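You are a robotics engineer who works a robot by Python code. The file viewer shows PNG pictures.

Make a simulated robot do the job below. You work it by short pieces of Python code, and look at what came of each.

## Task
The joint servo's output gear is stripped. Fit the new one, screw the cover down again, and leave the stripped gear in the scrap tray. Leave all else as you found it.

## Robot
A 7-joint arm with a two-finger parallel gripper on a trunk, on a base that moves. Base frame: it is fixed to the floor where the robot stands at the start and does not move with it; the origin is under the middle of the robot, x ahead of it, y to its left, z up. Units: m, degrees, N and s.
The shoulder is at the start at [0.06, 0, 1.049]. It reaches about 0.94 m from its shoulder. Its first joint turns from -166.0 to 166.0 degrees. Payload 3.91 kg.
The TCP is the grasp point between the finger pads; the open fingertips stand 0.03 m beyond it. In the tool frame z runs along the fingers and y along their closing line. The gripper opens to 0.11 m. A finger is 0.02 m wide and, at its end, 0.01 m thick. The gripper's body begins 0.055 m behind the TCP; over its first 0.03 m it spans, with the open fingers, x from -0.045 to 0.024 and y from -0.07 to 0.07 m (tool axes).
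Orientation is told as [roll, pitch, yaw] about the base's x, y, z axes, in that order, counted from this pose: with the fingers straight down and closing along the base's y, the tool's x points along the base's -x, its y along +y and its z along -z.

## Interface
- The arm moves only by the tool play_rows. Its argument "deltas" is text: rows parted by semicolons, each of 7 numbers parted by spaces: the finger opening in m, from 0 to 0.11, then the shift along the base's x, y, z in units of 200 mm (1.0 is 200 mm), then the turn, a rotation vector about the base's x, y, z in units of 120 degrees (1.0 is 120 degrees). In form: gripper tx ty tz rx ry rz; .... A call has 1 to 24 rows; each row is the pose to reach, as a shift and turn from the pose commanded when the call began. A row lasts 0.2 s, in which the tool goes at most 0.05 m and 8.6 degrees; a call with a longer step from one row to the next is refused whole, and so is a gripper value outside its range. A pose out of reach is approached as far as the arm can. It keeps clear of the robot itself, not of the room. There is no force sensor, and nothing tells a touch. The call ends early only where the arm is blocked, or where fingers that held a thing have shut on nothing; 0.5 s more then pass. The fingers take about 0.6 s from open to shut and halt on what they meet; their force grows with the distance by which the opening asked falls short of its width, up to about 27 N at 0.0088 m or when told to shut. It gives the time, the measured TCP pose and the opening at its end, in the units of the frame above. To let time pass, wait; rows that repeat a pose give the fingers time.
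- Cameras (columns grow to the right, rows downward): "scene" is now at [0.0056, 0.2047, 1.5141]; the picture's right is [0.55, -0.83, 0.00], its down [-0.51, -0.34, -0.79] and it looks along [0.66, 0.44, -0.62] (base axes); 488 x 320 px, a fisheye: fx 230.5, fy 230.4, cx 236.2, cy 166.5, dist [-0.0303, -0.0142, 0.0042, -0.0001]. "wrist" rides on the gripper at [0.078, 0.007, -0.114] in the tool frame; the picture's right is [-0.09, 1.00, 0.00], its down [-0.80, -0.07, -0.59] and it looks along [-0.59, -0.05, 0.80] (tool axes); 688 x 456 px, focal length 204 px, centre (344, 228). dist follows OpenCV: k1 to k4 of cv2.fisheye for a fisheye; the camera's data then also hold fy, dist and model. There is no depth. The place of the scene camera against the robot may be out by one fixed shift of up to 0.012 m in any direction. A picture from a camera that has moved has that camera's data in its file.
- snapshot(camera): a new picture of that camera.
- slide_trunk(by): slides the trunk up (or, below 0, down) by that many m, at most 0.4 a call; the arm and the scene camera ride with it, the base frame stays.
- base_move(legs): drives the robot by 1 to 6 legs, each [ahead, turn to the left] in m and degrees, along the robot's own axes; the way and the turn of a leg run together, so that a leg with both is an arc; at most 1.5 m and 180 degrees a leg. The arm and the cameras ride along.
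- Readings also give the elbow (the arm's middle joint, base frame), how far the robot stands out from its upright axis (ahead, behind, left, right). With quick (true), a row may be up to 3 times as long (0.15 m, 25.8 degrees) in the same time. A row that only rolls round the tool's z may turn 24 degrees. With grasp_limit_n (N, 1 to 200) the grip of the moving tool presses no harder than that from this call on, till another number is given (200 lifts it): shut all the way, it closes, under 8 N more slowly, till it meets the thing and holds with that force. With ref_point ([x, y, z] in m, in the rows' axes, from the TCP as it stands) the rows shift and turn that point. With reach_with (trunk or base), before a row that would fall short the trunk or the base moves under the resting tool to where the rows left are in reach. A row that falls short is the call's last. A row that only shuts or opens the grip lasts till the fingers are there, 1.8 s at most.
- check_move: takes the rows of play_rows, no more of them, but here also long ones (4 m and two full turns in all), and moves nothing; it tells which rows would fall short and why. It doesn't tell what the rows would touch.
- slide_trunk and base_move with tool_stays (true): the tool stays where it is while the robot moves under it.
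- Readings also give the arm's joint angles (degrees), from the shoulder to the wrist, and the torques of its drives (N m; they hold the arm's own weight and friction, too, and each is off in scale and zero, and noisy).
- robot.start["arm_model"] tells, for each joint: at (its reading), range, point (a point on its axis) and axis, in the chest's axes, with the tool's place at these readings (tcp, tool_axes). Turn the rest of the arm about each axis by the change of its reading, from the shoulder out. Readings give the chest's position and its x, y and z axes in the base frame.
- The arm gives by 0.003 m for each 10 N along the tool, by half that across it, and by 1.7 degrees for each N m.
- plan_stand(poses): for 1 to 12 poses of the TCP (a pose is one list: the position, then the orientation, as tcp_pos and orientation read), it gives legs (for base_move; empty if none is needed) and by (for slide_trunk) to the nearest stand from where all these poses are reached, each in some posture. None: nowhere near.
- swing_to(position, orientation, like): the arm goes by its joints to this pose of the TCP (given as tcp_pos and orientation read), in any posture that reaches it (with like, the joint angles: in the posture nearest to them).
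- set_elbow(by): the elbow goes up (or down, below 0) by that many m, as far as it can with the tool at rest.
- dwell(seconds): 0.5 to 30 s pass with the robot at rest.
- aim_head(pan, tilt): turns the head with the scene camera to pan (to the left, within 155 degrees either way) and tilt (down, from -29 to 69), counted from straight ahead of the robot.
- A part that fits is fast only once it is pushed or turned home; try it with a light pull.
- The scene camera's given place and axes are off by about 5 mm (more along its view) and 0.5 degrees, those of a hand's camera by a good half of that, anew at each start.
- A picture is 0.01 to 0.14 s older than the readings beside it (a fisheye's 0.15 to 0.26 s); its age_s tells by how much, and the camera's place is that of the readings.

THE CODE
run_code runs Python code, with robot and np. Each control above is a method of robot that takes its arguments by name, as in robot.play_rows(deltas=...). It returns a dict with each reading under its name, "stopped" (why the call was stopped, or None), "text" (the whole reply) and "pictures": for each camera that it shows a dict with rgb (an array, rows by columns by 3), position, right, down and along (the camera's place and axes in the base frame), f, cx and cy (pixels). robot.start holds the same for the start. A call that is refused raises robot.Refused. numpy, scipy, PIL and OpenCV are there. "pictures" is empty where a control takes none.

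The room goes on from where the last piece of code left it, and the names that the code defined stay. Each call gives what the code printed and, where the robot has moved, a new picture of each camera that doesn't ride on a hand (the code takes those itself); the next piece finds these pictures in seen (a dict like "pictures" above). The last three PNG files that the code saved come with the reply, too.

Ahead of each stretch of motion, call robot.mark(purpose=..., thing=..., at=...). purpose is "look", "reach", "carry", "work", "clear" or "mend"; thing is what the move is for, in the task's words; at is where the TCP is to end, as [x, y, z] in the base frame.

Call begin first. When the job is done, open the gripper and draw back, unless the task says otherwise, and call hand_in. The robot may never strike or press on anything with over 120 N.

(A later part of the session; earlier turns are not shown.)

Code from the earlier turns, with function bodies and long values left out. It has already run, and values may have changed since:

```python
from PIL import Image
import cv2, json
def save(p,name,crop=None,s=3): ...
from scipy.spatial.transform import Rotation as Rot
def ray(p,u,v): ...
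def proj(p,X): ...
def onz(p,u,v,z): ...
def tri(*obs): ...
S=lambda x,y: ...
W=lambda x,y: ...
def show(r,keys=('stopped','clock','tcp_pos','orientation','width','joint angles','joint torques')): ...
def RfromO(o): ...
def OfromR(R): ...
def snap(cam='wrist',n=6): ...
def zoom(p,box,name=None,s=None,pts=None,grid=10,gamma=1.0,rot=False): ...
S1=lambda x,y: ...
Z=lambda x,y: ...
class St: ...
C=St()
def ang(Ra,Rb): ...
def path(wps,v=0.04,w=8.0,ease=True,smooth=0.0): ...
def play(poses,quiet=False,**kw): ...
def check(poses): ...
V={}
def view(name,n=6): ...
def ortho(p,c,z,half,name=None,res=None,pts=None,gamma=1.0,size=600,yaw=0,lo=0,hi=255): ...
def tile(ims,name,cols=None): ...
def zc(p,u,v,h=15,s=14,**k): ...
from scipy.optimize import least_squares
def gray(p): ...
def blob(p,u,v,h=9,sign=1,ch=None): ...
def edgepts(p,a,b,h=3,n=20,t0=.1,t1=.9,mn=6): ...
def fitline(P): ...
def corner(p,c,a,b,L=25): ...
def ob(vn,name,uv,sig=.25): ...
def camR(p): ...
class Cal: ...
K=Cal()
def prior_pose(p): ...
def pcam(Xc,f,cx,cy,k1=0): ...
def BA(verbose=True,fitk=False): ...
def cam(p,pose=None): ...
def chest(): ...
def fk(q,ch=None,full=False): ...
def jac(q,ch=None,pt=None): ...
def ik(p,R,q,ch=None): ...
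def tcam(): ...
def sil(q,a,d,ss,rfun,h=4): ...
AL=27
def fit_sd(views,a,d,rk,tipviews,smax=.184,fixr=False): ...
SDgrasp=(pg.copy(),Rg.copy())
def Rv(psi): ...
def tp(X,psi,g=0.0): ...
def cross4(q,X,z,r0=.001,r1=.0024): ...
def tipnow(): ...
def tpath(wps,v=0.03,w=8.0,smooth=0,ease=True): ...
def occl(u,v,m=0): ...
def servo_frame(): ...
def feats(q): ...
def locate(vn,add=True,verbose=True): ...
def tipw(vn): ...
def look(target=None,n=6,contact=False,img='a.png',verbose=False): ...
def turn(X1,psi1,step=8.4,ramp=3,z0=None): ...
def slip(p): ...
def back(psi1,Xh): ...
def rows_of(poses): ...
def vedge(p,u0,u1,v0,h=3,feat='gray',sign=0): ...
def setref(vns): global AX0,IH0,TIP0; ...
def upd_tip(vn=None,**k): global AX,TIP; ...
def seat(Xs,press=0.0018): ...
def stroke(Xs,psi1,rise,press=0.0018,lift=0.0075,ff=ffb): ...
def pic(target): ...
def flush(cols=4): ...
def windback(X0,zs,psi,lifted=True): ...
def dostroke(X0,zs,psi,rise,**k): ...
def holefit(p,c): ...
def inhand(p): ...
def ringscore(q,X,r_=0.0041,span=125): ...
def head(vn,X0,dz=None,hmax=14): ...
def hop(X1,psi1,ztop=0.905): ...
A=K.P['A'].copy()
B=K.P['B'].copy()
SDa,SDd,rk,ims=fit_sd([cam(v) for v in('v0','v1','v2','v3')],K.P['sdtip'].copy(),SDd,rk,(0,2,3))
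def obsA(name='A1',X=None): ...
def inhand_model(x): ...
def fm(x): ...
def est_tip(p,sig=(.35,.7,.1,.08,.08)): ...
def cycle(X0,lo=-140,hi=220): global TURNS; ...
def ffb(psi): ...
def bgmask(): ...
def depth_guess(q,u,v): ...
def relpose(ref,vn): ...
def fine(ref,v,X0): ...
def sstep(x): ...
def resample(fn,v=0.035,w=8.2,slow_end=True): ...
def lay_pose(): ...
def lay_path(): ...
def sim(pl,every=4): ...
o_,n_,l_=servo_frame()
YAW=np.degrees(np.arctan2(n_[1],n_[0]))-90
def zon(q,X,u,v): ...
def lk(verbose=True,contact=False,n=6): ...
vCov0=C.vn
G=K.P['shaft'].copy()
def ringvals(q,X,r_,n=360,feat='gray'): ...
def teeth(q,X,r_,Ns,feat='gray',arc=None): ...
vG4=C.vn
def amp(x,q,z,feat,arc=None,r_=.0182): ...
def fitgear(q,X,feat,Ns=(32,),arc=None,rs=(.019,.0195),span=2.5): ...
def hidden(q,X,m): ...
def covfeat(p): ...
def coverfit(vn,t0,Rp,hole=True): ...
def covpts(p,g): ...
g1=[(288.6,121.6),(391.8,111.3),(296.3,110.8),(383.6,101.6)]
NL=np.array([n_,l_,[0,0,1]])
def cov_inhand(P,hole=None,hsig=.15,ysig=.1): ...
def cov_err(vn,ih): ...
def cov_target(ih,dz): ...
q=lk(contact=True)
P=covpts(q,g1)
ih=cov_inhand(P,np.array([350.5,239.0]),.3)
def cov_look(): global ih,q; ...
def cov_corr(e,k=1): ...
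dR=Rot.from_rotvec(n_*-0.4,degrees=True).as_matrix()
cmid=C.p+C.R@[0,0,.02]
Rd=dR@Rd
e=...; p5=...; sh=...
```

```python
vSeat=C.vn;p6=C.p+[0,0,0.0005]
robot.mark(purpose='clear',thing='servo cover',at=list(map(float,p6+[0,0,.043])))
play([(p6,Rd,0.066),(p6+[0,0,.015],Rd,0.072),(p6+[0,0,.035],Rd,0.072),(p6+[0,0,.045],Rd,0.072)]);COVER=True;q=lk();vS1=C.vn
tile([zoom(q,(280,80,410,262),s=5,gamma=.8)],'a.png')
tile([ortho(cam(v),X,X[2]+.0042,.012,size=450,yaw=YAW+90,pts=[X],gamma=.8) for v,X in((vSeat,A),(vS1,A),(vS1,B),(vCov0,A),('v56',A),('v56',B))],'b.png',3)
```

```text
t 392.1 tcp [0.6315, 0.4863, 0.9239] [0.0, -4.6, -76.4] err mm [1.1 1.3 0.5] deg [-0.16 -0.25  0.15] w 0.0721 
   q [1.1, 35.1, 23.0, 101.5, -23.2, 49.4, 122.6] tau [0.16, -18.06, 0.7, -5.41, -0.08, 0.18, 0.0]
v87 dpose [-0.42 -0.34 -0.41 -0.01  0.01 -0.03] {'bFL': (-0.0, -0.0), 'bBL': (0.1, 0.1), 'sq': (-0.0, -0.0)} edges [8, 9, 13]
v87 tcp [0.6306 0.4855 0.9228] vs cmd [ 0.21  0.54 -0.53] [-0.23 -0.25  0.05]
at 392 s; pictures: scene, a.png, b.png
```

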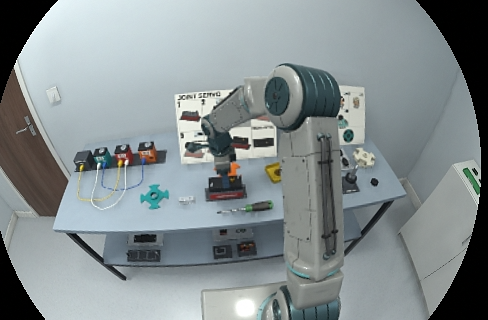

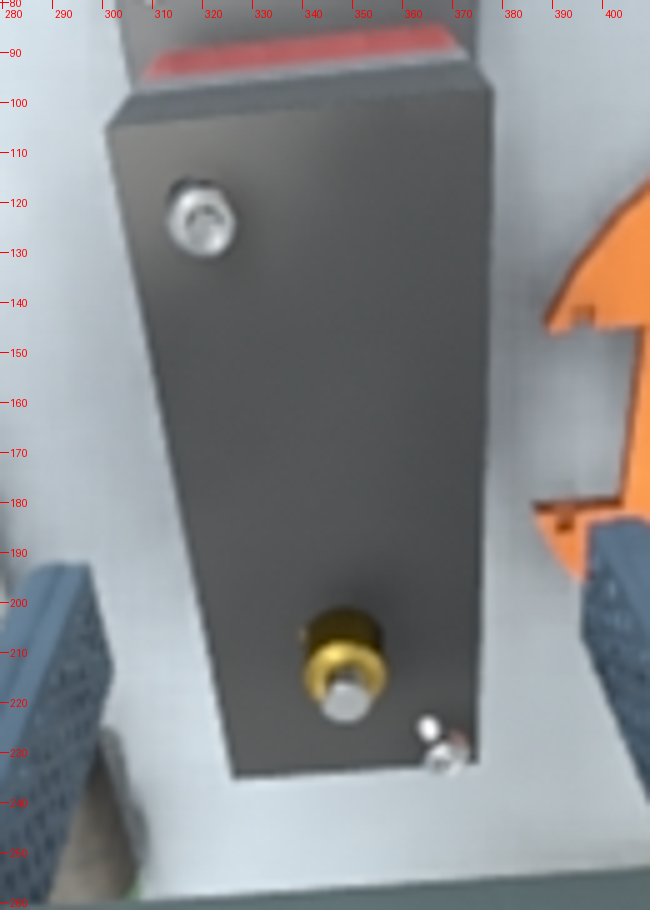

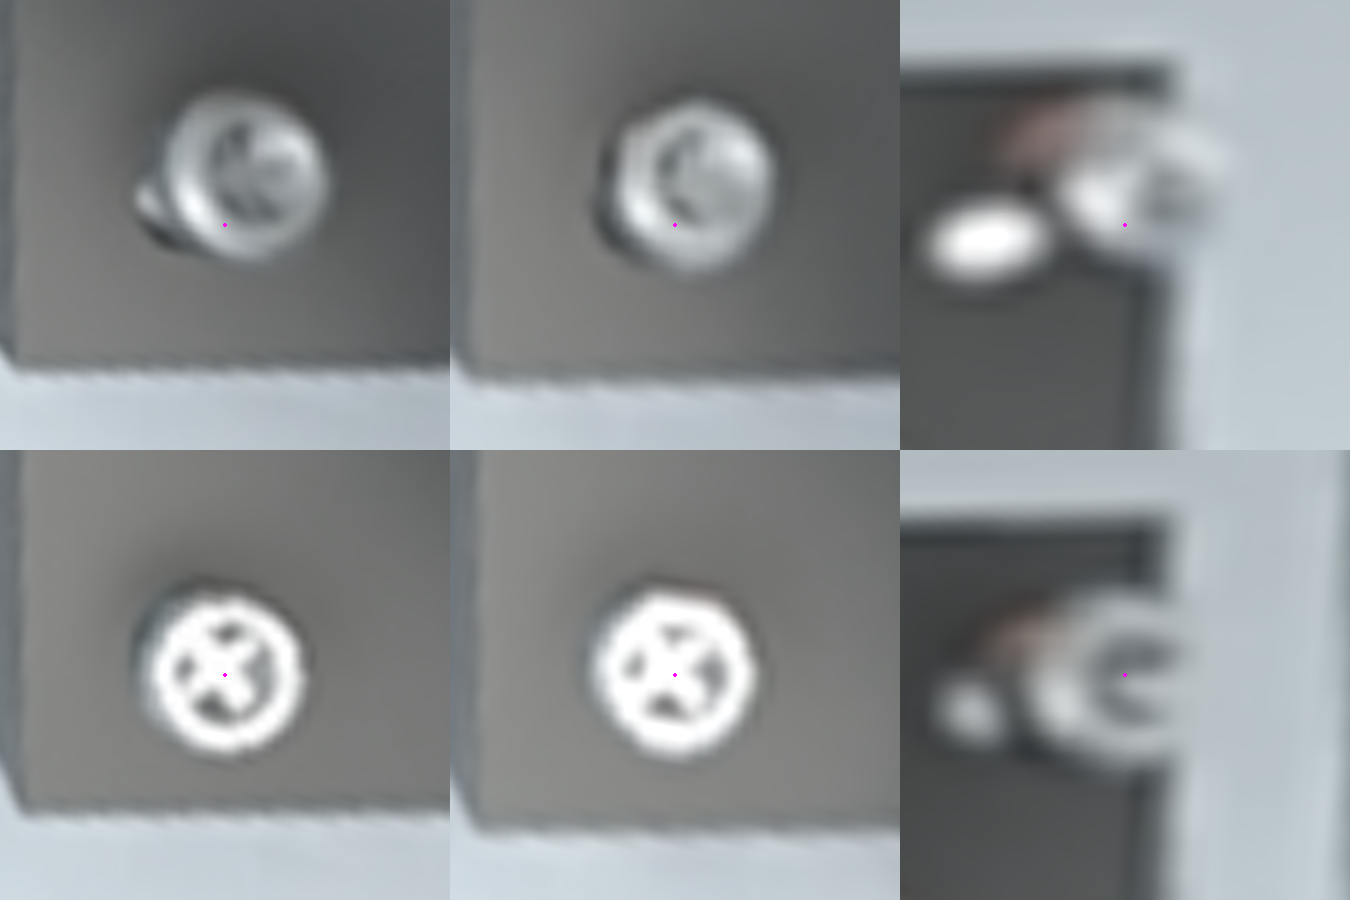

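```python
SKIP={'A','B','postA','shaft'};pg,Rg=SDgrasp
robot.mark(purpose='reach',thing='screwdriver',at=list(map(float,pg)))
play(path([([0.612,0.44,0.935],None,0.066),([0.597,0.385,0.925],RfromO([0,14,-76]),0.06)],v=0.03,smooth=1),quiet=True);q=lk();vS2=C.vn
play(path([(pg+[0.003,-0.012,0.04],Rg,0.06)]));q=lk();vS3=C.vn
tile([zc(cam(v),*proj(cam(v),X+[0,0,.003])[0],15,15,gamma=.7,pts=proj(cam(v),[X-[0,0,.0035],X+[0,0,.0042]])) for X in(A,B) for v in(vS1,vS2,vS3)],'a.png',3)
zoom(q,(280,20,560,270),'b.png',s=4,grid=20,pts=proj(q,[SDa,K.P['sdhole'],G]+[K.P[k] for k in('cFL','cFR','cBR','cBL')]))
```

```text
v88 dpose [-0.3  -0.17 -0.07  0.06 -0.05 -0.01] {'bFR': (0.1, 0.2), 'bBR': (-0.1, 0.1), 'sq': (-0.1, -0.1)} edges [10, 14, 11]
v88 tcp [0.5967 0.385  0.9264] vs cmd [-0.31  0.03  1.41] [-0.06 -0.25  0.06]
t 396.0 tcp [0.5813, 0.3169, 0.8653] [0.7, 63.1, -75.2] err mm [-1.1 -3.2  0.2] deg [ 0.18 -0.28 -0.12] w 0.0591 
   q [66.1, 65.3, 51.6, 110.9, 11.6, 51.9, 55.1] tau [0.21, -18.19, 5.2, -0.93, 0.58, 0.75, 0.02]
v89 dpose [-0.11 -0.13  0.2   0.08 -0.09 -0.1 ] {'bBR': (-0.1, 0.1), 'h1': (-0.1, -0.0), 'h2': (0.1, 0.2), 'sq': (-0.2, -0.1)} edges [8, 14, 14, 14]
v89 tcp [0.5816 0.3178 0.8658] vs cmd [-0.81 -2.3   0.69] [ 0.31 -0.34 -0.21]
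at 396 s; pictures: scene, a.png, b.png
```

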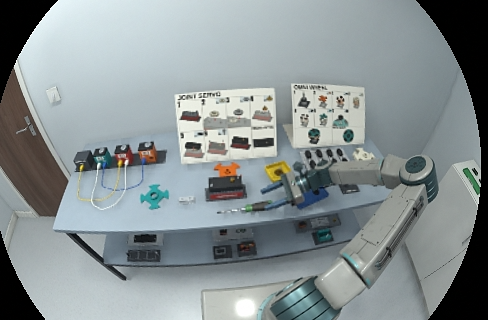

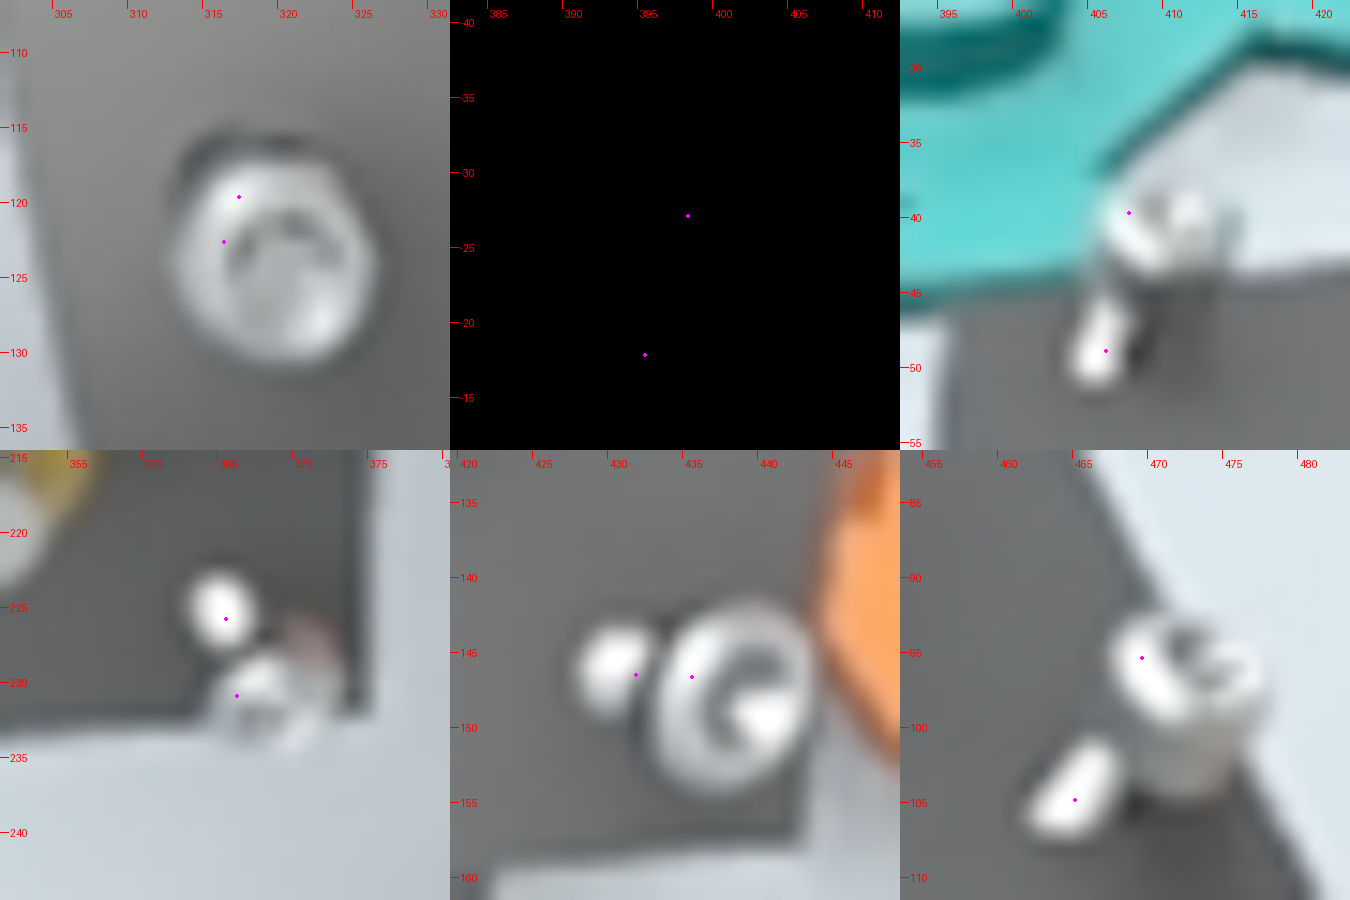

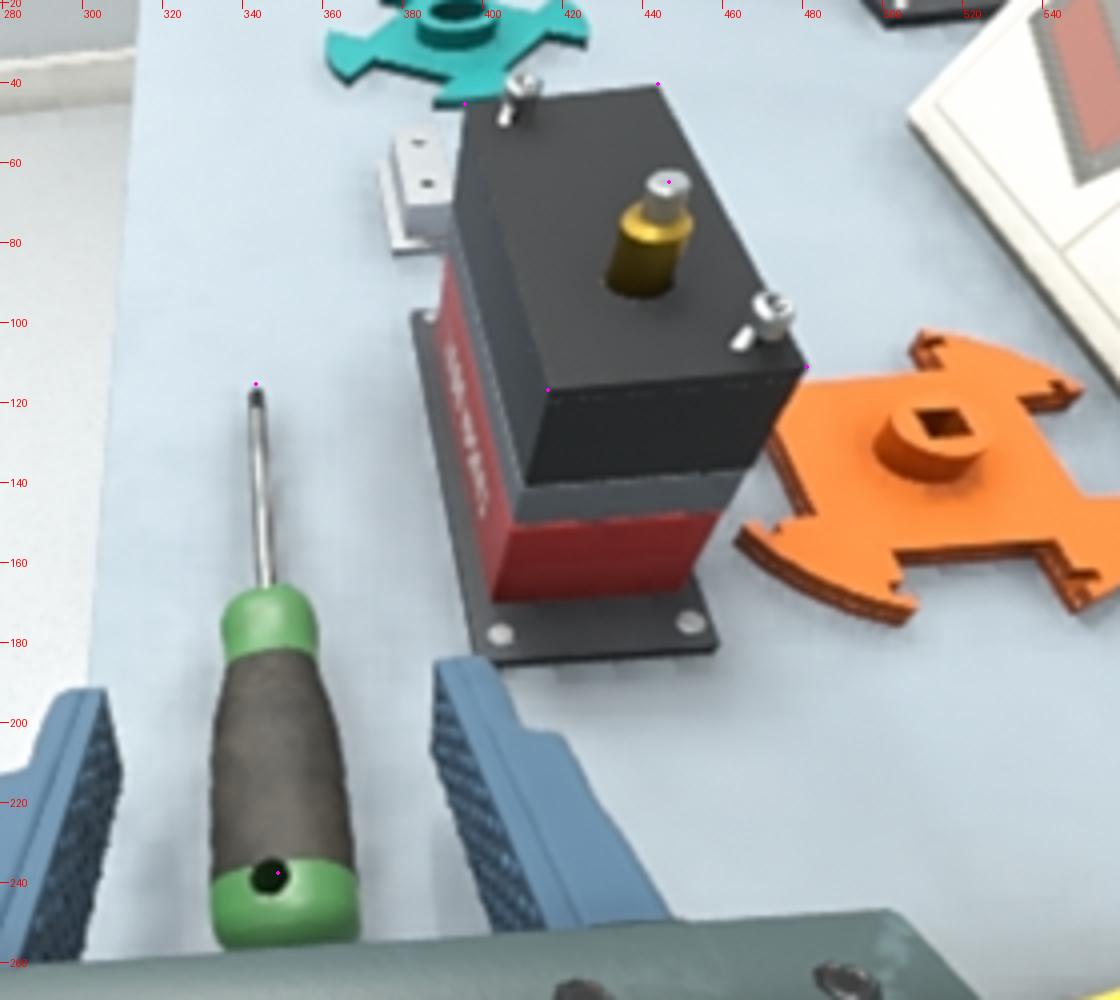

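```python
HA,eA=tri((cam(vS1),320.1,124.5),(cam(vSeat),315.3,146.3),(cam(vS3),410.6,40.3));HB,eB=tri((cam(vS1),369,230.9),(cam(vS2),438.8,148.1),(cam(vS3),473.0,95.9))
print((HA-A)@NL.T*1e3,eA,(HB-B)@NL.T*1e3,eB)
SDa0,SDd0=SDa.copy(),SDd.copy()
a,d,_,ims=fit_sd([cam(v) for v in('v56',vCov0,vS2,vS3,'v55',vG4)],SDa.copy(),SDd.copy(),rk,(0,1,3,4))
q=cam(vCov0);tile([zc(q,240,146,15,14,pts=proj(q,[a,a+d*.015])),zc(cam('v2'),324,82,15,14,pts=proj(cam('v2'),[SDa,SDa+SDd*.015])),zc(cam('v56'),255,140,15,14,pts=proj(cam('v56'),[a,a+d*.015]))],'a.png');tile([ims[2],ims[3],ims[5]],'b.png')
```

```text
[ 2.5511 -1.3189  3.9908] [0.0003, 0.0002, 0.0001] [ 2.6106 -0.9133  3.8708] [0.0003, 0.0004, 0.0002]
[0.5355 0.5052 0.8042] [ 0.2383 -0.9687  0.0695] -76.18052567991569 3.983441250029106 [0.0028 0.0126 0.0149 0.0159 0.0161 0.0162 0.0161] 0.12766849046023843 bottom [0.8005 0.799  0.7987 0.7992 0.7998 0.8008]
at 396 s; pictures: a.png, b.png
```

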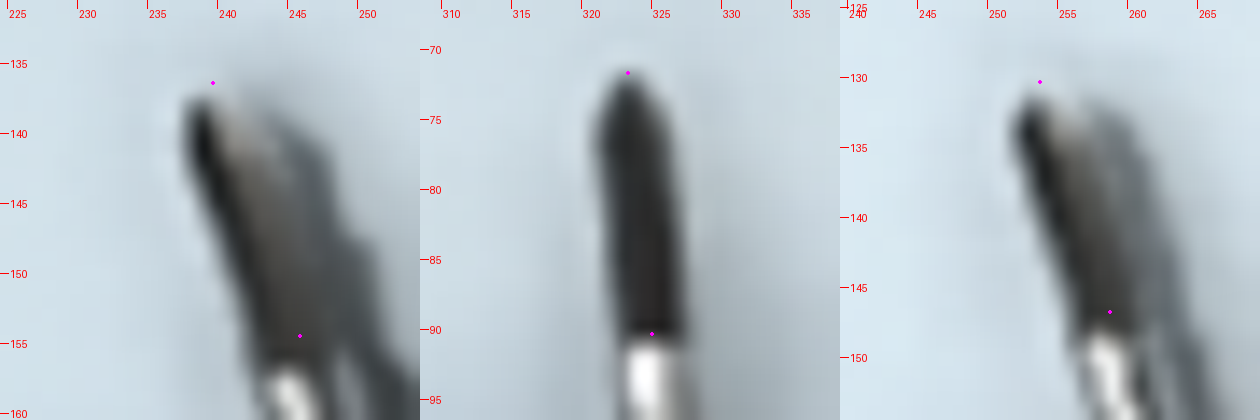

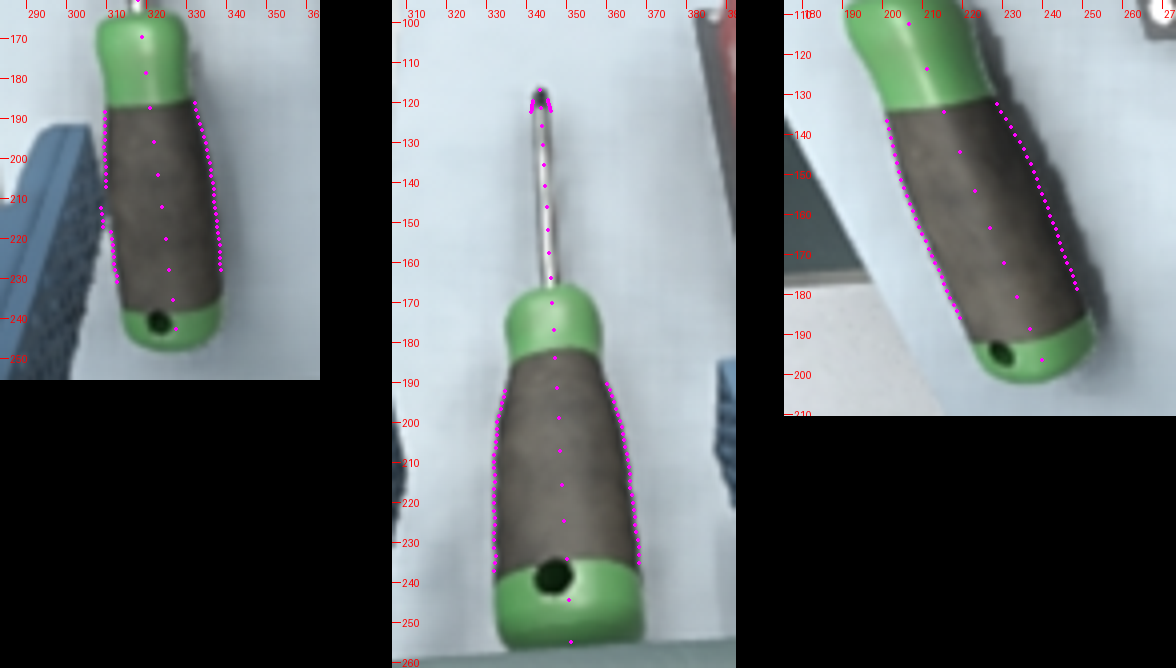

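```python
b0=onz(cam('v2'),324.7,90.6,.8095);b1=np.mean([onz(cam(vCov0),245.3,156.6,.8095),onz(cam('v56'),258.2,148.2,.8095)],0);ds=(b1-b0)@SDd0;print(b0,b1,ds)
SDd=Rot.from_euler('z',-0.33,degrees=True).apply(SDd0);SDa=SDa0+SDd0*ds+[-0.0001,0,-0.0003];print(SDa,proj(cam(vS3),SDa))
Rg=RfromO([0,90-AL,-76.0]);pg=SDa+SDd*0.162-Rg[:,2]*0.018+[0.0004,0.001,-0.0002];print(pg)
play(path([(pg,Rg,0.05)],v=0.015)+[(pg,Rg,0.0)]);HOLDING='sd';q=lk(contact=True);vSD=C.vn
t,R=K.pose[vSD];T4=R.T@(SDa-t);AXn=-R.T@SDd;print(T4,AXn,proj(tcam(),T4))
C.ih=IH0.copy();C.hole=np.array([342.5,233.5]);print(est_tip(V[vSD]))
tile([zc(q,340,95,15,16,pts=proj(tcam(),T4)),zoom(q,(310,135,390,265),s=5,gamma=.7)],'a.png')
```

```text
[0.5392 0.4908 0.8095] [0.54   0.4904 0.8095] 0.0004979595499802603
[0.5358 0.5049 0.8065] [[343.5565 115.8623]]
[0.5789 0.3334 0.8244]
t 398.0 tcp [0.5806, 0.3335, 0.8246] [0.4, 62.9, -75.6] err mm [1.7 0.1 0.2] deg [-0.05 -0.2   0.04] w 0.033 
   q [62.9, 69.6, 48.7, 109.9, 10.8, 48.0, 53.1] tau [0.69, -18.02, 5.0, -0.27, 0.4, 0.58, -0.05]
v90 dpose [-0.67  0.58 -0.33 -0.03  0.    0.01] {'bFR': (-0.1, 0.1), 'bBR': (0.1, 0.1), 'h1': (-0.1, -0.1), 'h2': (0.1, 0.2), 'sq': (-0.1, -0.1)} edges [12, 14, 10]
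v90 tcp [0.5801 0.3336 0.8247] vs cmd [1.21 0.15 0.32] [-0.1  -0.2   0.16]
[ 0.0645 -0.0011  0.1658] [0.4006 0.0047 0.9162] [[339.6877  89.6343]]
  in hand [1.43 0.85 0.96 1.29 1.66] pivot,slide,lat [-0.02 -0.72 -0.39] hole u 344.3
(array([ 0.0638, -0.0009,  0.1673]), array([ 0.4   , -0.0026,  0.9165]))
at 398 s; pictures: scene, a.png
```

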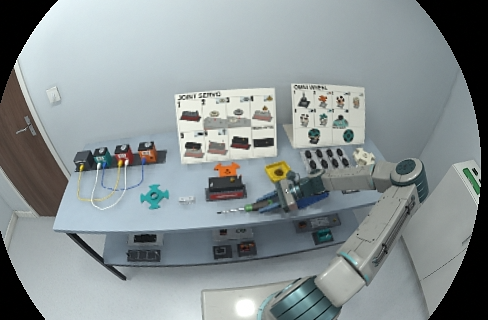

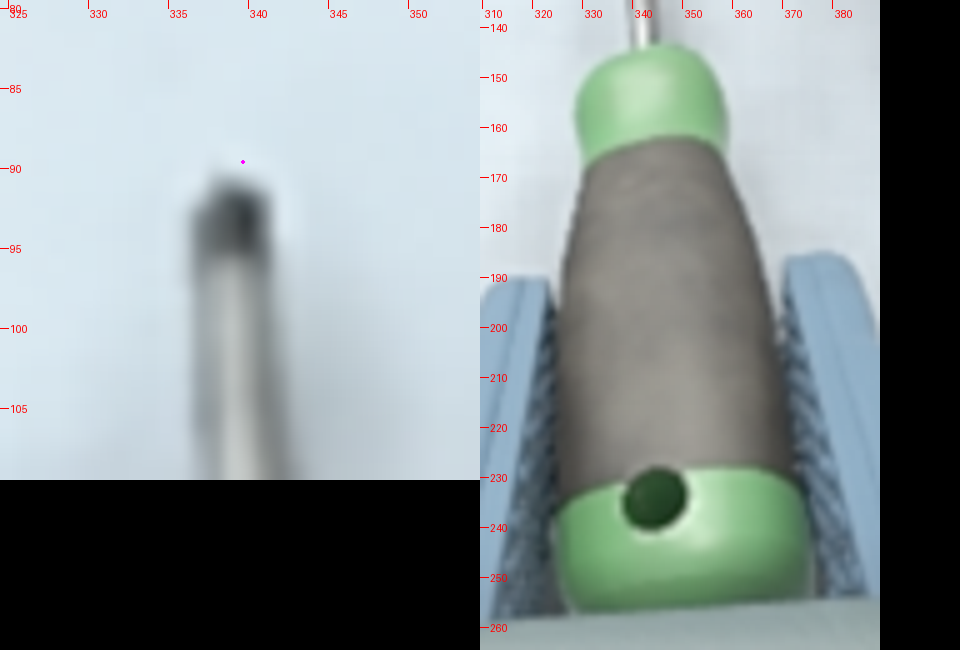

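```python
for v in('v56',vCov0):
    q=cam(v);X=onz(q,*blob(q,*proj(q,A+[0,0,.0041])[0],12,1,2),A[2]+.0041);print(v,[cross4(q,X,X[2]-dz) for dz in(.0007,.0015)])
ims=[]
def orthoT(q,X,ax,half=.006,size=420,lo=90,hi=230):
    Rr=Rot.align_vectors([ax],[[0,0,1]])[0].as_matrix();g=(np.arange(size)+.5)/size*2*half-half;a,b=np.meshgrid(-g,-g,indexing='ij')
    uv=proj(q,(np.stack([a,b,0*a],-1).reshape(-1,3))@Rr.T+X).reshape(size,size,2).astype(np.float32)
    return Image.fromarray((255*np.clip((cv2.remap(q['f32'],uv[...,0],uv[...,1],cv2.INTER_CUBIC)-lo)/(hi-lo),0,1)).astype(np.uint8))
axA=HA-np.r_[A[:2],.8665];axA/=np.linalg.norm(axA);axB=HB-np.r_[B[:2],.8665];axB/=np.linalg.norm(axB)
tile([orthoT(cam(vSeat),HA,axA,lo=60,hi=180),orthoT(cam(vS1),HA,axA,lo=80,hi=200),orthoT(cam(vS3),HA,axA),orthoT(cam(vS2),HB,axB),orthoT(cam(vS3),HB,axB),orthoT(cam(vSD),HB,axB)],'a.png',3)
```

```text
v56 [(np.float64(-37.8), np.float64(18.1)), (np.float64(-37.4), np.float64(18.9))]
v57 [(np.float64(-39.4), np.float64(18.3)), (np.float64(-38.8), np.float64(21.3))]
at 398 s; pictures: a.png
```

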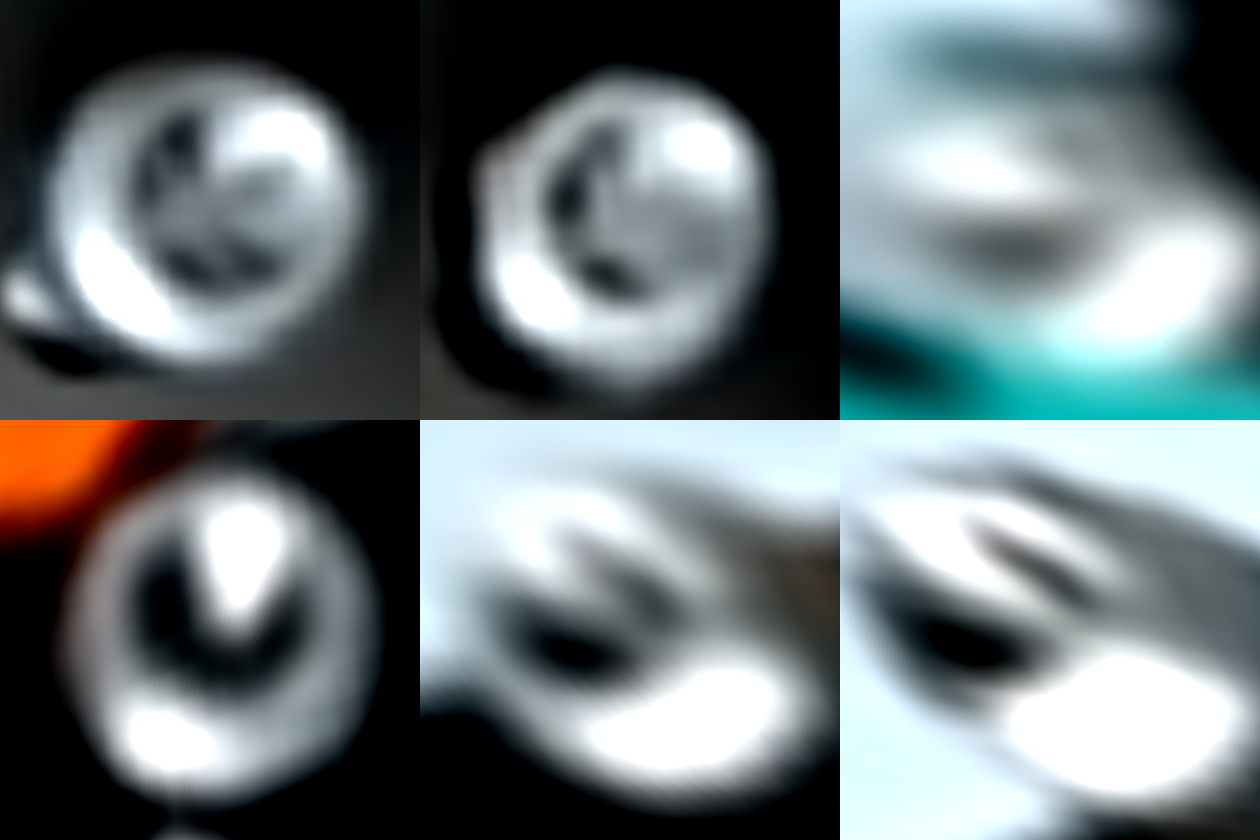

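```python
o,d=ray(tcam(),338.8,90.4);AX0=np.array([0.4003,-0.008,0.9163]);AX0/=np.linalg.norm(AX0);TIP0=o+d*(0.1783-o@AX0)/(d@AX0);TIP,AX=TIP0.copy(),AX0.copy();print(TIP)
def lift_path(X1,psi1):
    X0=tipnow();R1=Rv(0);p0=OfromR(R1)[1];dR=RfromO([0,p0,0]).T@R1
    def fn(s):
        Rr=RfromO([0,63+(p0-63)*sstep((s-.03)/.45),-76+(psi1+76)*np.clip((s-.15)/.85,0,1)])@Rot.from_rotvec(Rot.from_matrix(dR).as_rotvec()*s).as_matrix()
        X=X0+(X1-X0)*sstep((s-.35)/.45);X[2]=X0[2]+(0.91-X0[2])*(1-(1-min(1,s/.3))**2)+(X1[2]-0.91)*sstep((s-.7)/.3)
        return (X-Rr@TIP,Rr,0)
    C.psi=psi1;return resample(fn)
THING='near cover screw';CUR='A'
pl=lift_path(HA+[0,0,0.005],131);print(len(pl));check(pl)
robot.mark(purpose='carry',thing='screwdriver to the near cover screw',at=list(map(float,pl[-1][0])))
play(pl);SKIP={'A','B','postA'};q=look(HA,verbose=True);print(inhand(V[C.vn])-IH0,V[vSD]['ih'],C.hole)
```

```text
[ 0.0639 -0.0021  0.1667]
34
every row is in reach
t 401.9 tcp [0.5399, 0.5086, 1.0878] [0.2, -23.2, 0.3] err mm [ 1.8 -1.7 -0.5] deg [-0.03  0.04  0.11] w 0.0332 
   q [27.7, 6.3, 60.0, 118.2, -30.4, 45.0, 62.3] tau [0.66, -7.98, -0.12, -7.0, -0.47, -0.22, 0.03]
t 405.7 tcp [0.6117, 0.5204, 1.0591] [0.3, -23.7, 131.0] err mm [ 0.8 -2.  -1.6] deg [ 0.2  -0.07  0.12] w 0.0332 
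   q [36.5, 57.5, 85.6, 90.2, -34.9, 78.0, -70.8] tau [0.4, -18.49, 6.49, -3.9, 0.41, -0.04, 0.01]
v91 dpose [ 0.   -0.3  -0.42 -0.05  0.04  0.09] {'h1': (-0.2, -0.0), 'h2': (-0.0, -0.0)} edges [9, 5, 11]
v91 tip [0.6068 0.5281 0.8812] bias [ 0.78 -0.87 -1.18] rel [ 0.78 -0.87  3.82] tilt [-0.01  0.16]
[ 1.8233  1.3518  0.7618  1.1798  1.5747 -0.1524] [1.4266 0.8513 0.9632 1.2919 1.6627] [344.3784 234.1472]
at 406 s; pictures: scene, a.png
```

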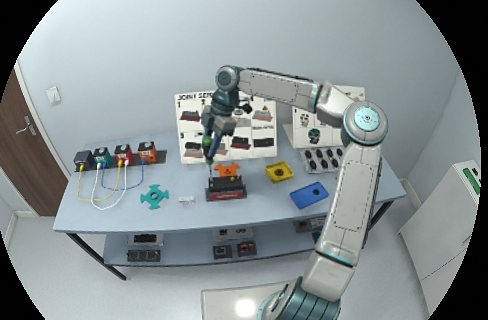

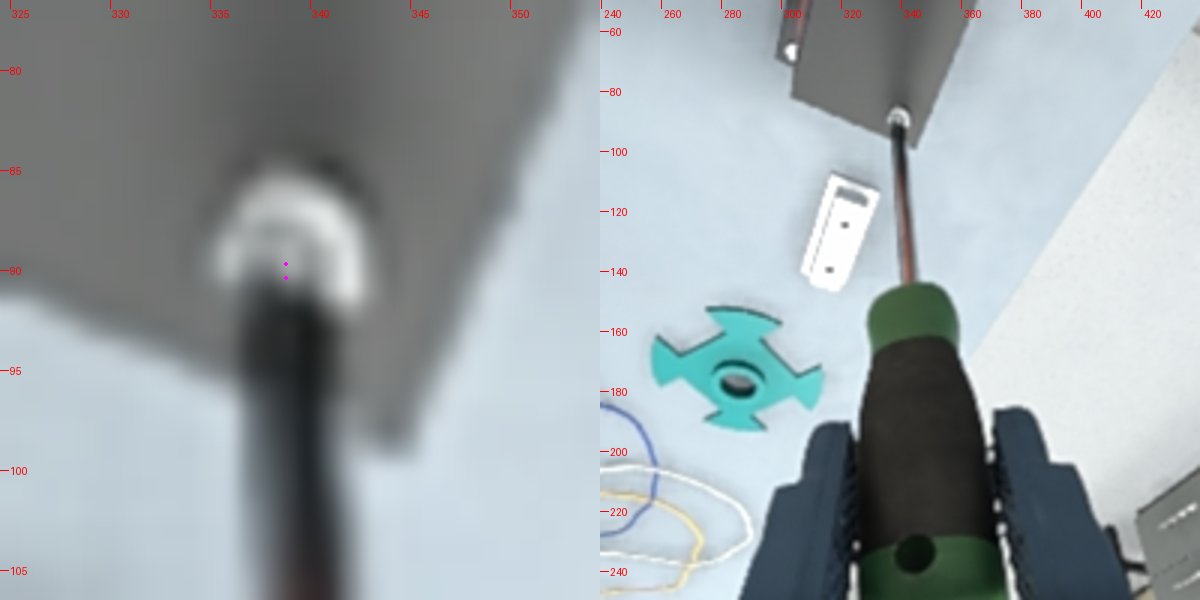

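```python
def inhand(p):
    h=C.ih;C.hole=holefit(p,C.hole)
    with np.errstate(all='ignore'):
        o=np.array([vedge(p,339,340,h[0],2.5,sign=1),vedge(p,347,350,h[1]),vedge(p,344,350,h[2],feat='green',sign=-1),vedge(p,354,361,h[3],feat='green',sign=1),C.hole[1],vedge(p,380,400,253,4)])
    C.ih=np.where(np.isfinite(o),o,h);return C.ih
a_,b_=inhand(V[vSD]).copy(),inhand(V['v91']).copy();IH0=(a_+b_)/2;IH0[0]=a_[0]-.35;print(a_,b_)
def est_tip(p):
    if 'ih' not in p: p['ih']=(inhand(p)-IH0)[:5];p['hole']=C.hole.copy()
    m=p['ih'];f0=fm([0,0,0]);v0=int(round(IH0[0]+m[0]));g=gray(p);con=g[v0+1:v0+4,339:341].mean()-g[v0-3:v0,339:341].mean()
    sig=(.3 if con>35 else .7 if con>15 else 3,.7,.08,.08,.08)
    s=least_squares(lambda x:np.r_[(fm(x)-f0-m)/sig,(x[2]-.9*x[1])/.3],np.zeros(3),loss='soft_l1')
    T,a,n=inhand_model(s.x);C.ih[0]=IH0[0]+(fm(s.x)-f0)[0];print('  in hand',m.round(2),'con %d'%con,'pivot,slide,lat',s.x.round(2),'hole u %.1f'%p['hole'][0]);return T+[0,DY,0],a
DY=0
X=A+[0,0,.002];pl=[tp(X,a) for a in list(np.arange(140,222,20))+list(np.arange(200,-141,-20))];check(pl);sim(pl,2)
```

```text
[ 95.6308 143.2281 161.8103 228.2018 234.2482 253.2634] [ 96.3555 143.7286 161.6089 228.096  234.1429 253.1624]
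every row is in reach
0 [ 34.  60.  86.  88. -36.  82. -78.] [0.49 0.17 1.24] [0.67 0.47 1.24]
2 [  24.   65.   87.   77.  -43.  102. -111.] [0.52 0.23 1.21] [0.69 0.53 1.24]
4 [  16.   67.   89.   74.  -55.  115. -146.] [0.53 0.27 1.2 ] [0.67 0.59 1.24]
6 [  24.   66.   88.   77.  -44.  103. -111.] [0.52 0.23 1.21] [0.69 0.53 1.24]
8 [ 34.  60.  86.  88. -37.  82. -77.] [0.49 0.17 1.24] [0.67 0.47 1.24]
10 [ 43.  49.  83. 102. -34.  59. -42.] [0.44 0.14 1.3 ] [0.62 0.44 1.24]
12 [ 43.  30.  74. 112. -31.  39.  -4.] [0.37 0.19 1.37] [0.56 0.45 1.24]
14 [ 21.  17.  51. 114. -35.  37.  43.] [0.31 0.27 1.41] [0.52 0.5  1.24]
16 [  2.  20.  38. 107. -43.  54.  90.] [0.32 0.31 1.4 ] [0.52 0.56 1.24]
18 [ -8.  28.  30.  94. -38.  73. 123.] [0.36 0.35 1.37] [0.56 0.61 1.24]
20 [-12.  34.  23.  81. -26.  87. 152.] [0.39 0.37 1.34] [0.62 0.62 1.24]
22 [-11.  38.  17.  74. -11.  93. 181.] [0.41 0.37 1.33] [0.67 0.59 1.24]
at 406 s; pictures: scene
```

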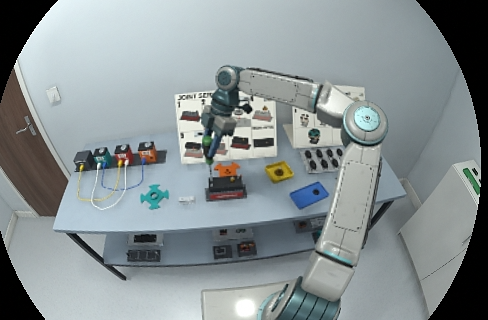

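```python
robot.mark(purpose='work',thing='near cover screw',at=list(map(float,C.p)))
r=robot.set_elbow(by=0.09);C.last=r;C.log.append((C.p.copy(),C.R.copy(),{k:v for k,v in r.items() if k!='pictures'}));show(r);print(r['elbow'],C.p)
q=look(HA,verbose=True);upd_tip();print((tipw(C.vn)-HA)*1e3)
```

```text
{'stopped': None, 'clock': 407.1, 'tcp_pos': [0.6131, 0.5208, 1.062], 'orientation': [0.3, -23.7, 130.9], 'width': 0.0332, 'joint angles': [27.4, 37.7, 56.4, 90.1, -7.5, 69.8, -92.7], 'joint torques': [0.66, -16.91, 3.78, -5.4, 0.32, 0.1, 0.04]}
[0.423, 0.2242, 1.3364] [0.6109 0.5224 1.0607]
v92 dpose [ 0.38 -0.6  -0.53 -0.08 -0.05  0.03] {'h1': (-0.1, 0.0), 'h2': (-0.0, -0.1)} edges [9, 6, 11]
v92 tip [0.6081 0.5274 0.8822] bias [ 2.03 -1.56 -0.19] rel [ 2.03 -1.56  4.81] tilt [0.07 0.1 ]
  in hand [ 2.06  0.2  -0.12 -0.05 -0.07] con 14 pivot,slide,lat [-0.06  0.04  0.05] hole u 344.4
[ 2.1651 -1.7189  4.771 ]
at 407 s; pictures: scene, a.png
```

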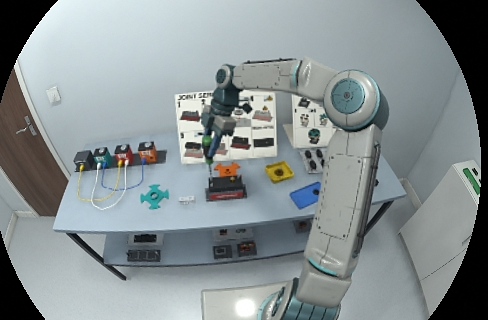

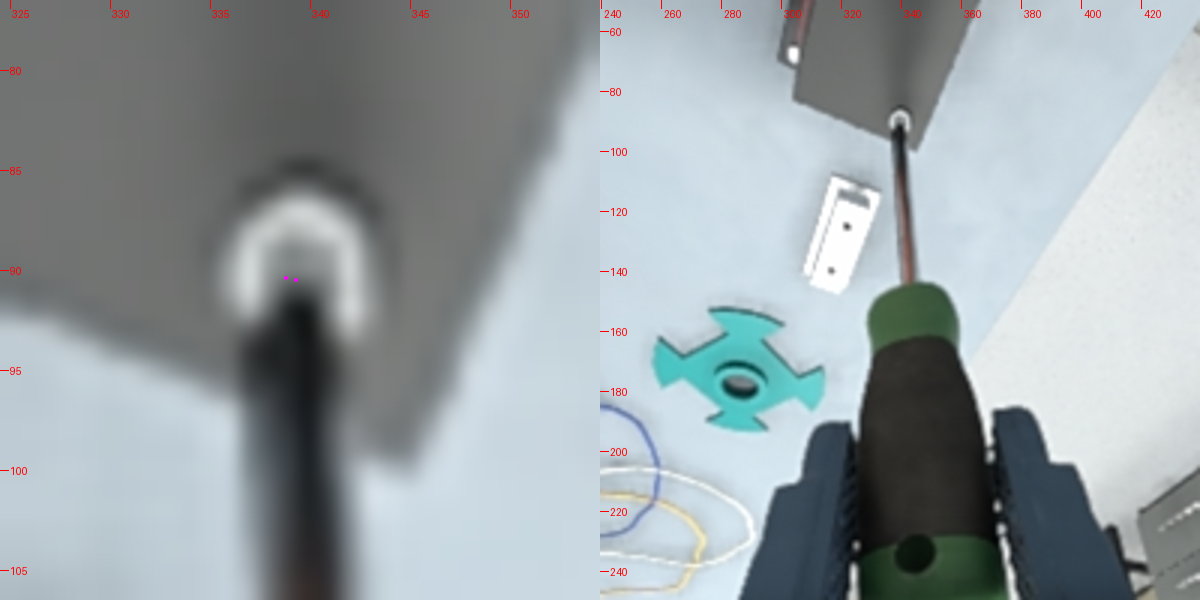

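```python
play([tp(HA+[0,0,.003]-C.bias,131),tp(HA+[0,0,.0015]-C.bias,131)],quiet=True);q=look(HA,img=None);pic(HA)
e=tipw(C.vn)-HA
if np.linalg.norm(e[:2])<0.0012:
    Xi=HA-axA*0.0016
    play([tp(Xi+[0,0,.0017]-C.bias,131),tp(Xi-C.bias,131)]);q=look(HA,img=None,contact=True);pic(HA)
flush()
```

```text
v93 tip [0.6042 0.5292 0.8783] bias [ 0.16 -1.39 -0.85] rel [-1.87  0.17  0.84] tilt [0.07 0.16]
at 408 s; pictures: scene, a.png
```

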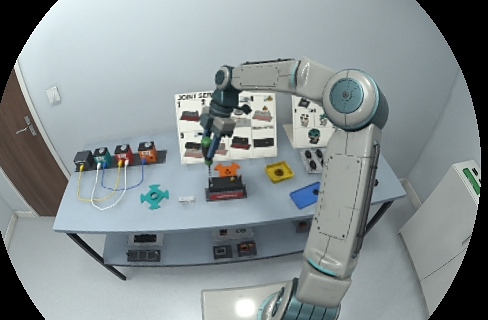

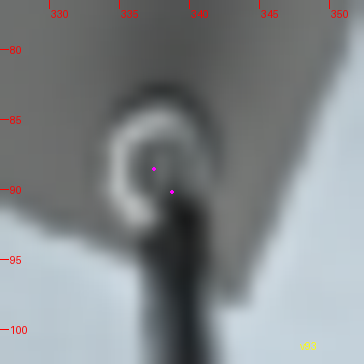

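```python
bf=np.array([0.6,-1.35,-0.8])*1e-3
Xi=HA-axA*0.0014
play([tp(HA+[0,0,.001]-bf,131),tp(Xi+[0,0,.001]-bf,131),tp(Xi-bf,131)]);q=look(HA,contact=True,verbose=True)
```

```text
t 408.7 tcp [0.6106, 0.5237, 1.0551] [0.3, -23.7, 130.9] err mm [ 0.7 -0.1 -0.1] deg [ 0.15 -0.11  0.02] w 0.0332 
   q [27.0, 38.0, 56.3, 90.8, -7.8, 68.8, -92.3] tau [1.02, -17.4, 3.8, -5.52, 0.45, -0.01, 0.0]
v94 dpose [-0.54 -0.15 -0.26 -0.07  0.09  0.  ] {'h1': (-0.0, 0.1), 'h2': (-0.0, 0.1)} edges [8, 5, 11]
v94 tip [0.6058 0.5304 0.8763] bias [ 0.66 -0.05 -0.62] rel [-0.28  1.39 -1.17] tilt [-0.01  0.09]
at 409 s; pictures: scene, a.png
```

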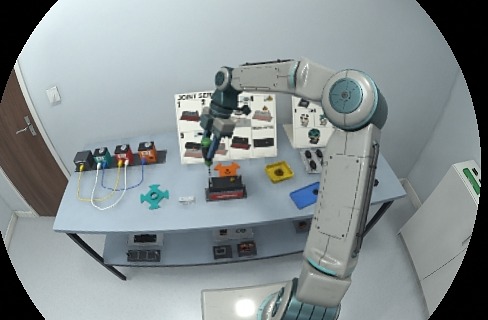

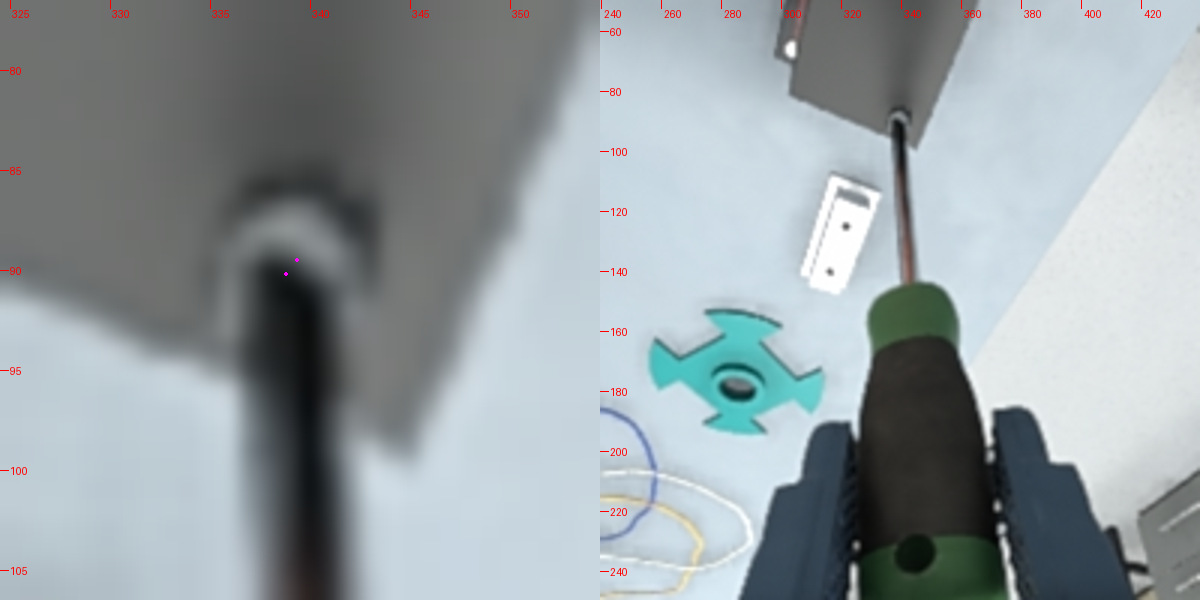

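```python
bf=np.array([0.6,-0.7,-0.7])*1e-3
X0=tipnow();X1=A+[0,0,0.0017]-bf
play([tp(X0+(X1-X0)*np.array(k),131) for k in((.3,.3,.4),(.7,.7,.7),(1,1,1))]);q=look(A+[0,0,.004],contact=True,verbose=True);head(C.vn,A)
```

```text
t 409.6 tcp [0.6091, 0.5236, 1.0536] [0.3, -23.7, 130.9] err mm [ 1.6 -0.2 -0.6] deg [ 0.15 -0.11  0.02] w 0.0332 
   q [27.2, 37.8, 56.4, 91.3, -7.7, 68.4, -92.3] tau [0.79, -17.33, 3.83, -5.66, 0.48, 0.05, 0.01]
v95 dpose [-0.46  0.35 -0.15 -0.02  0.04 -0.01] {'h1': (0.0, 0.2), 'h2': (-0.1, 0.1)} edges [8, 5, 11]
v95 tip [0.6041 0.5302 0.8753] bias [ 1.43 -0.17 -0.51] rel [ 0.83  0.53 -2.11] tilt [0.03 0.2 ]
v95 head rise 4.5 side 0.8 score 1.44
at 410 s; pictures: scene, a.png
```

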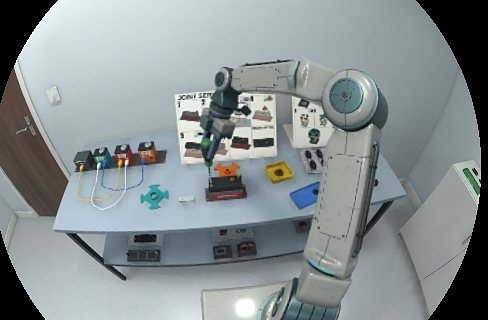

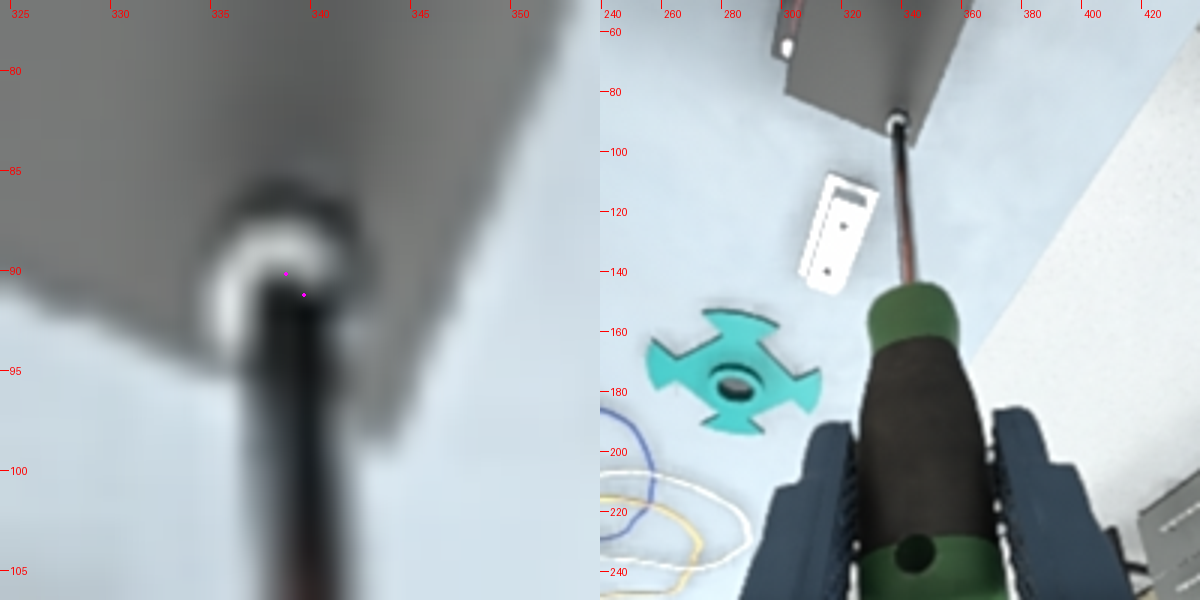

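```python
bf=np.array([1.4,-0.15,-0.6])*1e-3
play([tp(A+[0,0,0.0015]-bf,131),tp(A+[0,0,0.0008]-bf,131)]);q=look(A+[0,0,.004],contact=True,verbose=True);head(C.vn,A)
```

```text
t 410.2 tcp [0.6083, 0.5222, 1.0526] [0.3, -23.7, 131.0] err mm [ 1.6 -1.  -0.6] deg [ 0.15 -0.11  0.12] w 0.0332 
   q [27.4, 37.7, 56.5, 91.7, -7.7, 68.2, -92.4] tau [0.27, -15.52, 2.99, -5.14, 0.22, 0.15, -0.01]
v96 dpose [-0.65  0.31 -0.15  0.04  0.08 -0.05] {'h1': (0.1, 0.2), 'h2': (0.0, 0.0)} edges [8, 5, 12]
v96 tip [0.603  0.53   0.8745] bias [ 1.11  0.13 -0.31] rel [-0.29  0.28 -2.91] tilt [0.01 0.26]
v96 head rise 3.9 side -0.2 score 2.60
at 410 s; pictures: scene, a.png
```

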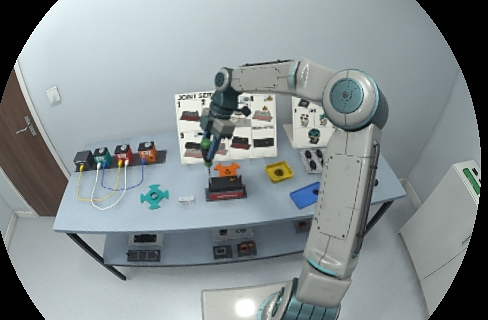

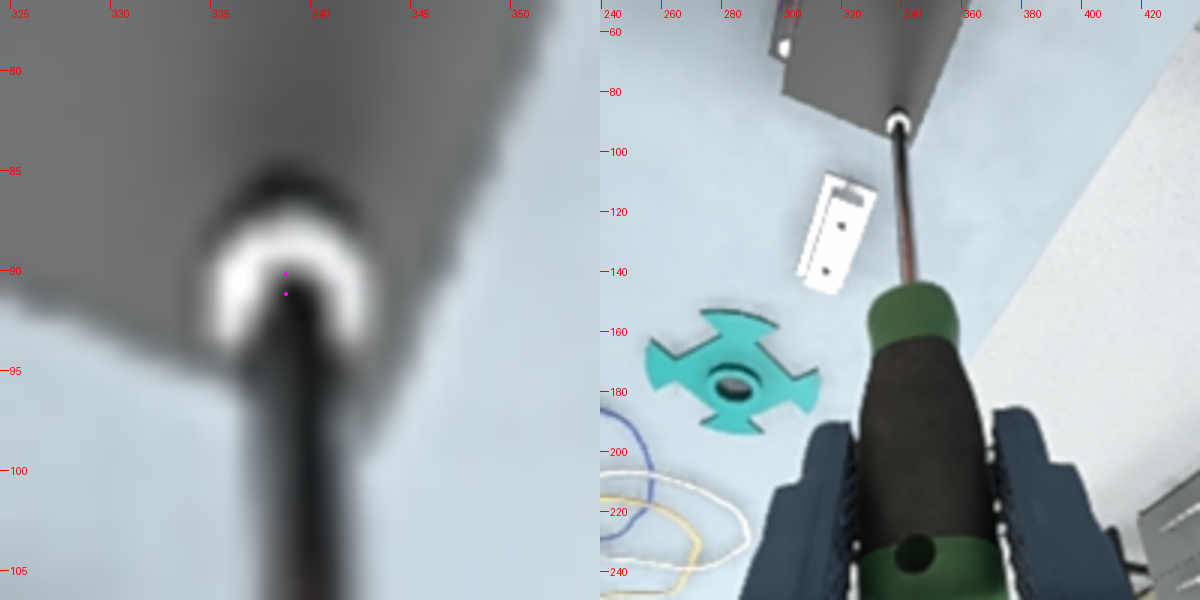

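```python
bf=np.array([1.2,0.0,-0.5])*1e-3
X=A+[0,0,0.0000]-bf
pl=turn(X,85,step=5,z0=X[2]+0.0003);play(pl);q=look(A+[0,0,.004],contact=True,img=None);pic(A+[0,0,.004]);upd_tip();head(C.vn,A)
e=tipw(C.vn)-A
if np.linalg.norm(e[:2])<0.001:
    X=tipnow()-np.r_[e[:2]*.5,0.0004];pl=turn(X,0,step=6.5);play(pl);q=look(A+[0,0,.004],contact=True,img=None);pic(A+[0,0,.004]);upd_tip();head(C.vn,A)
flush()
```

```text
t 412.9 tcp [0.6018, 0.5202, 1.0543] [0.2, -23.9, 85.1] err mm [ 1.1 -1.4  2. ] deg [ 0.22 -0.3   0.18] w 0.0332 
   q [28.2, 23.1, 48.9, 106.7, 3.8, 44.3, -59.2] tau [0.28, -13.27, 1.87, -4.91, 0.44, 0.48, 0.08]
v97 tip [0.6037 0.5295 0.8752] bias [ 1.66 -0.24  1.29] rel [ 0.46 -0.24 -2.21] tilt [0.31 0.18]
  in hand [-1.86 -0.2  -0.25  0.13  0.13] con -14 pivot,slide,lat [-0.33  0.06  0.05] hole u 344.3
v97 head rise 2.3 side 0.2 score 1.76
at 413 s; pictures: scene, a.png
```

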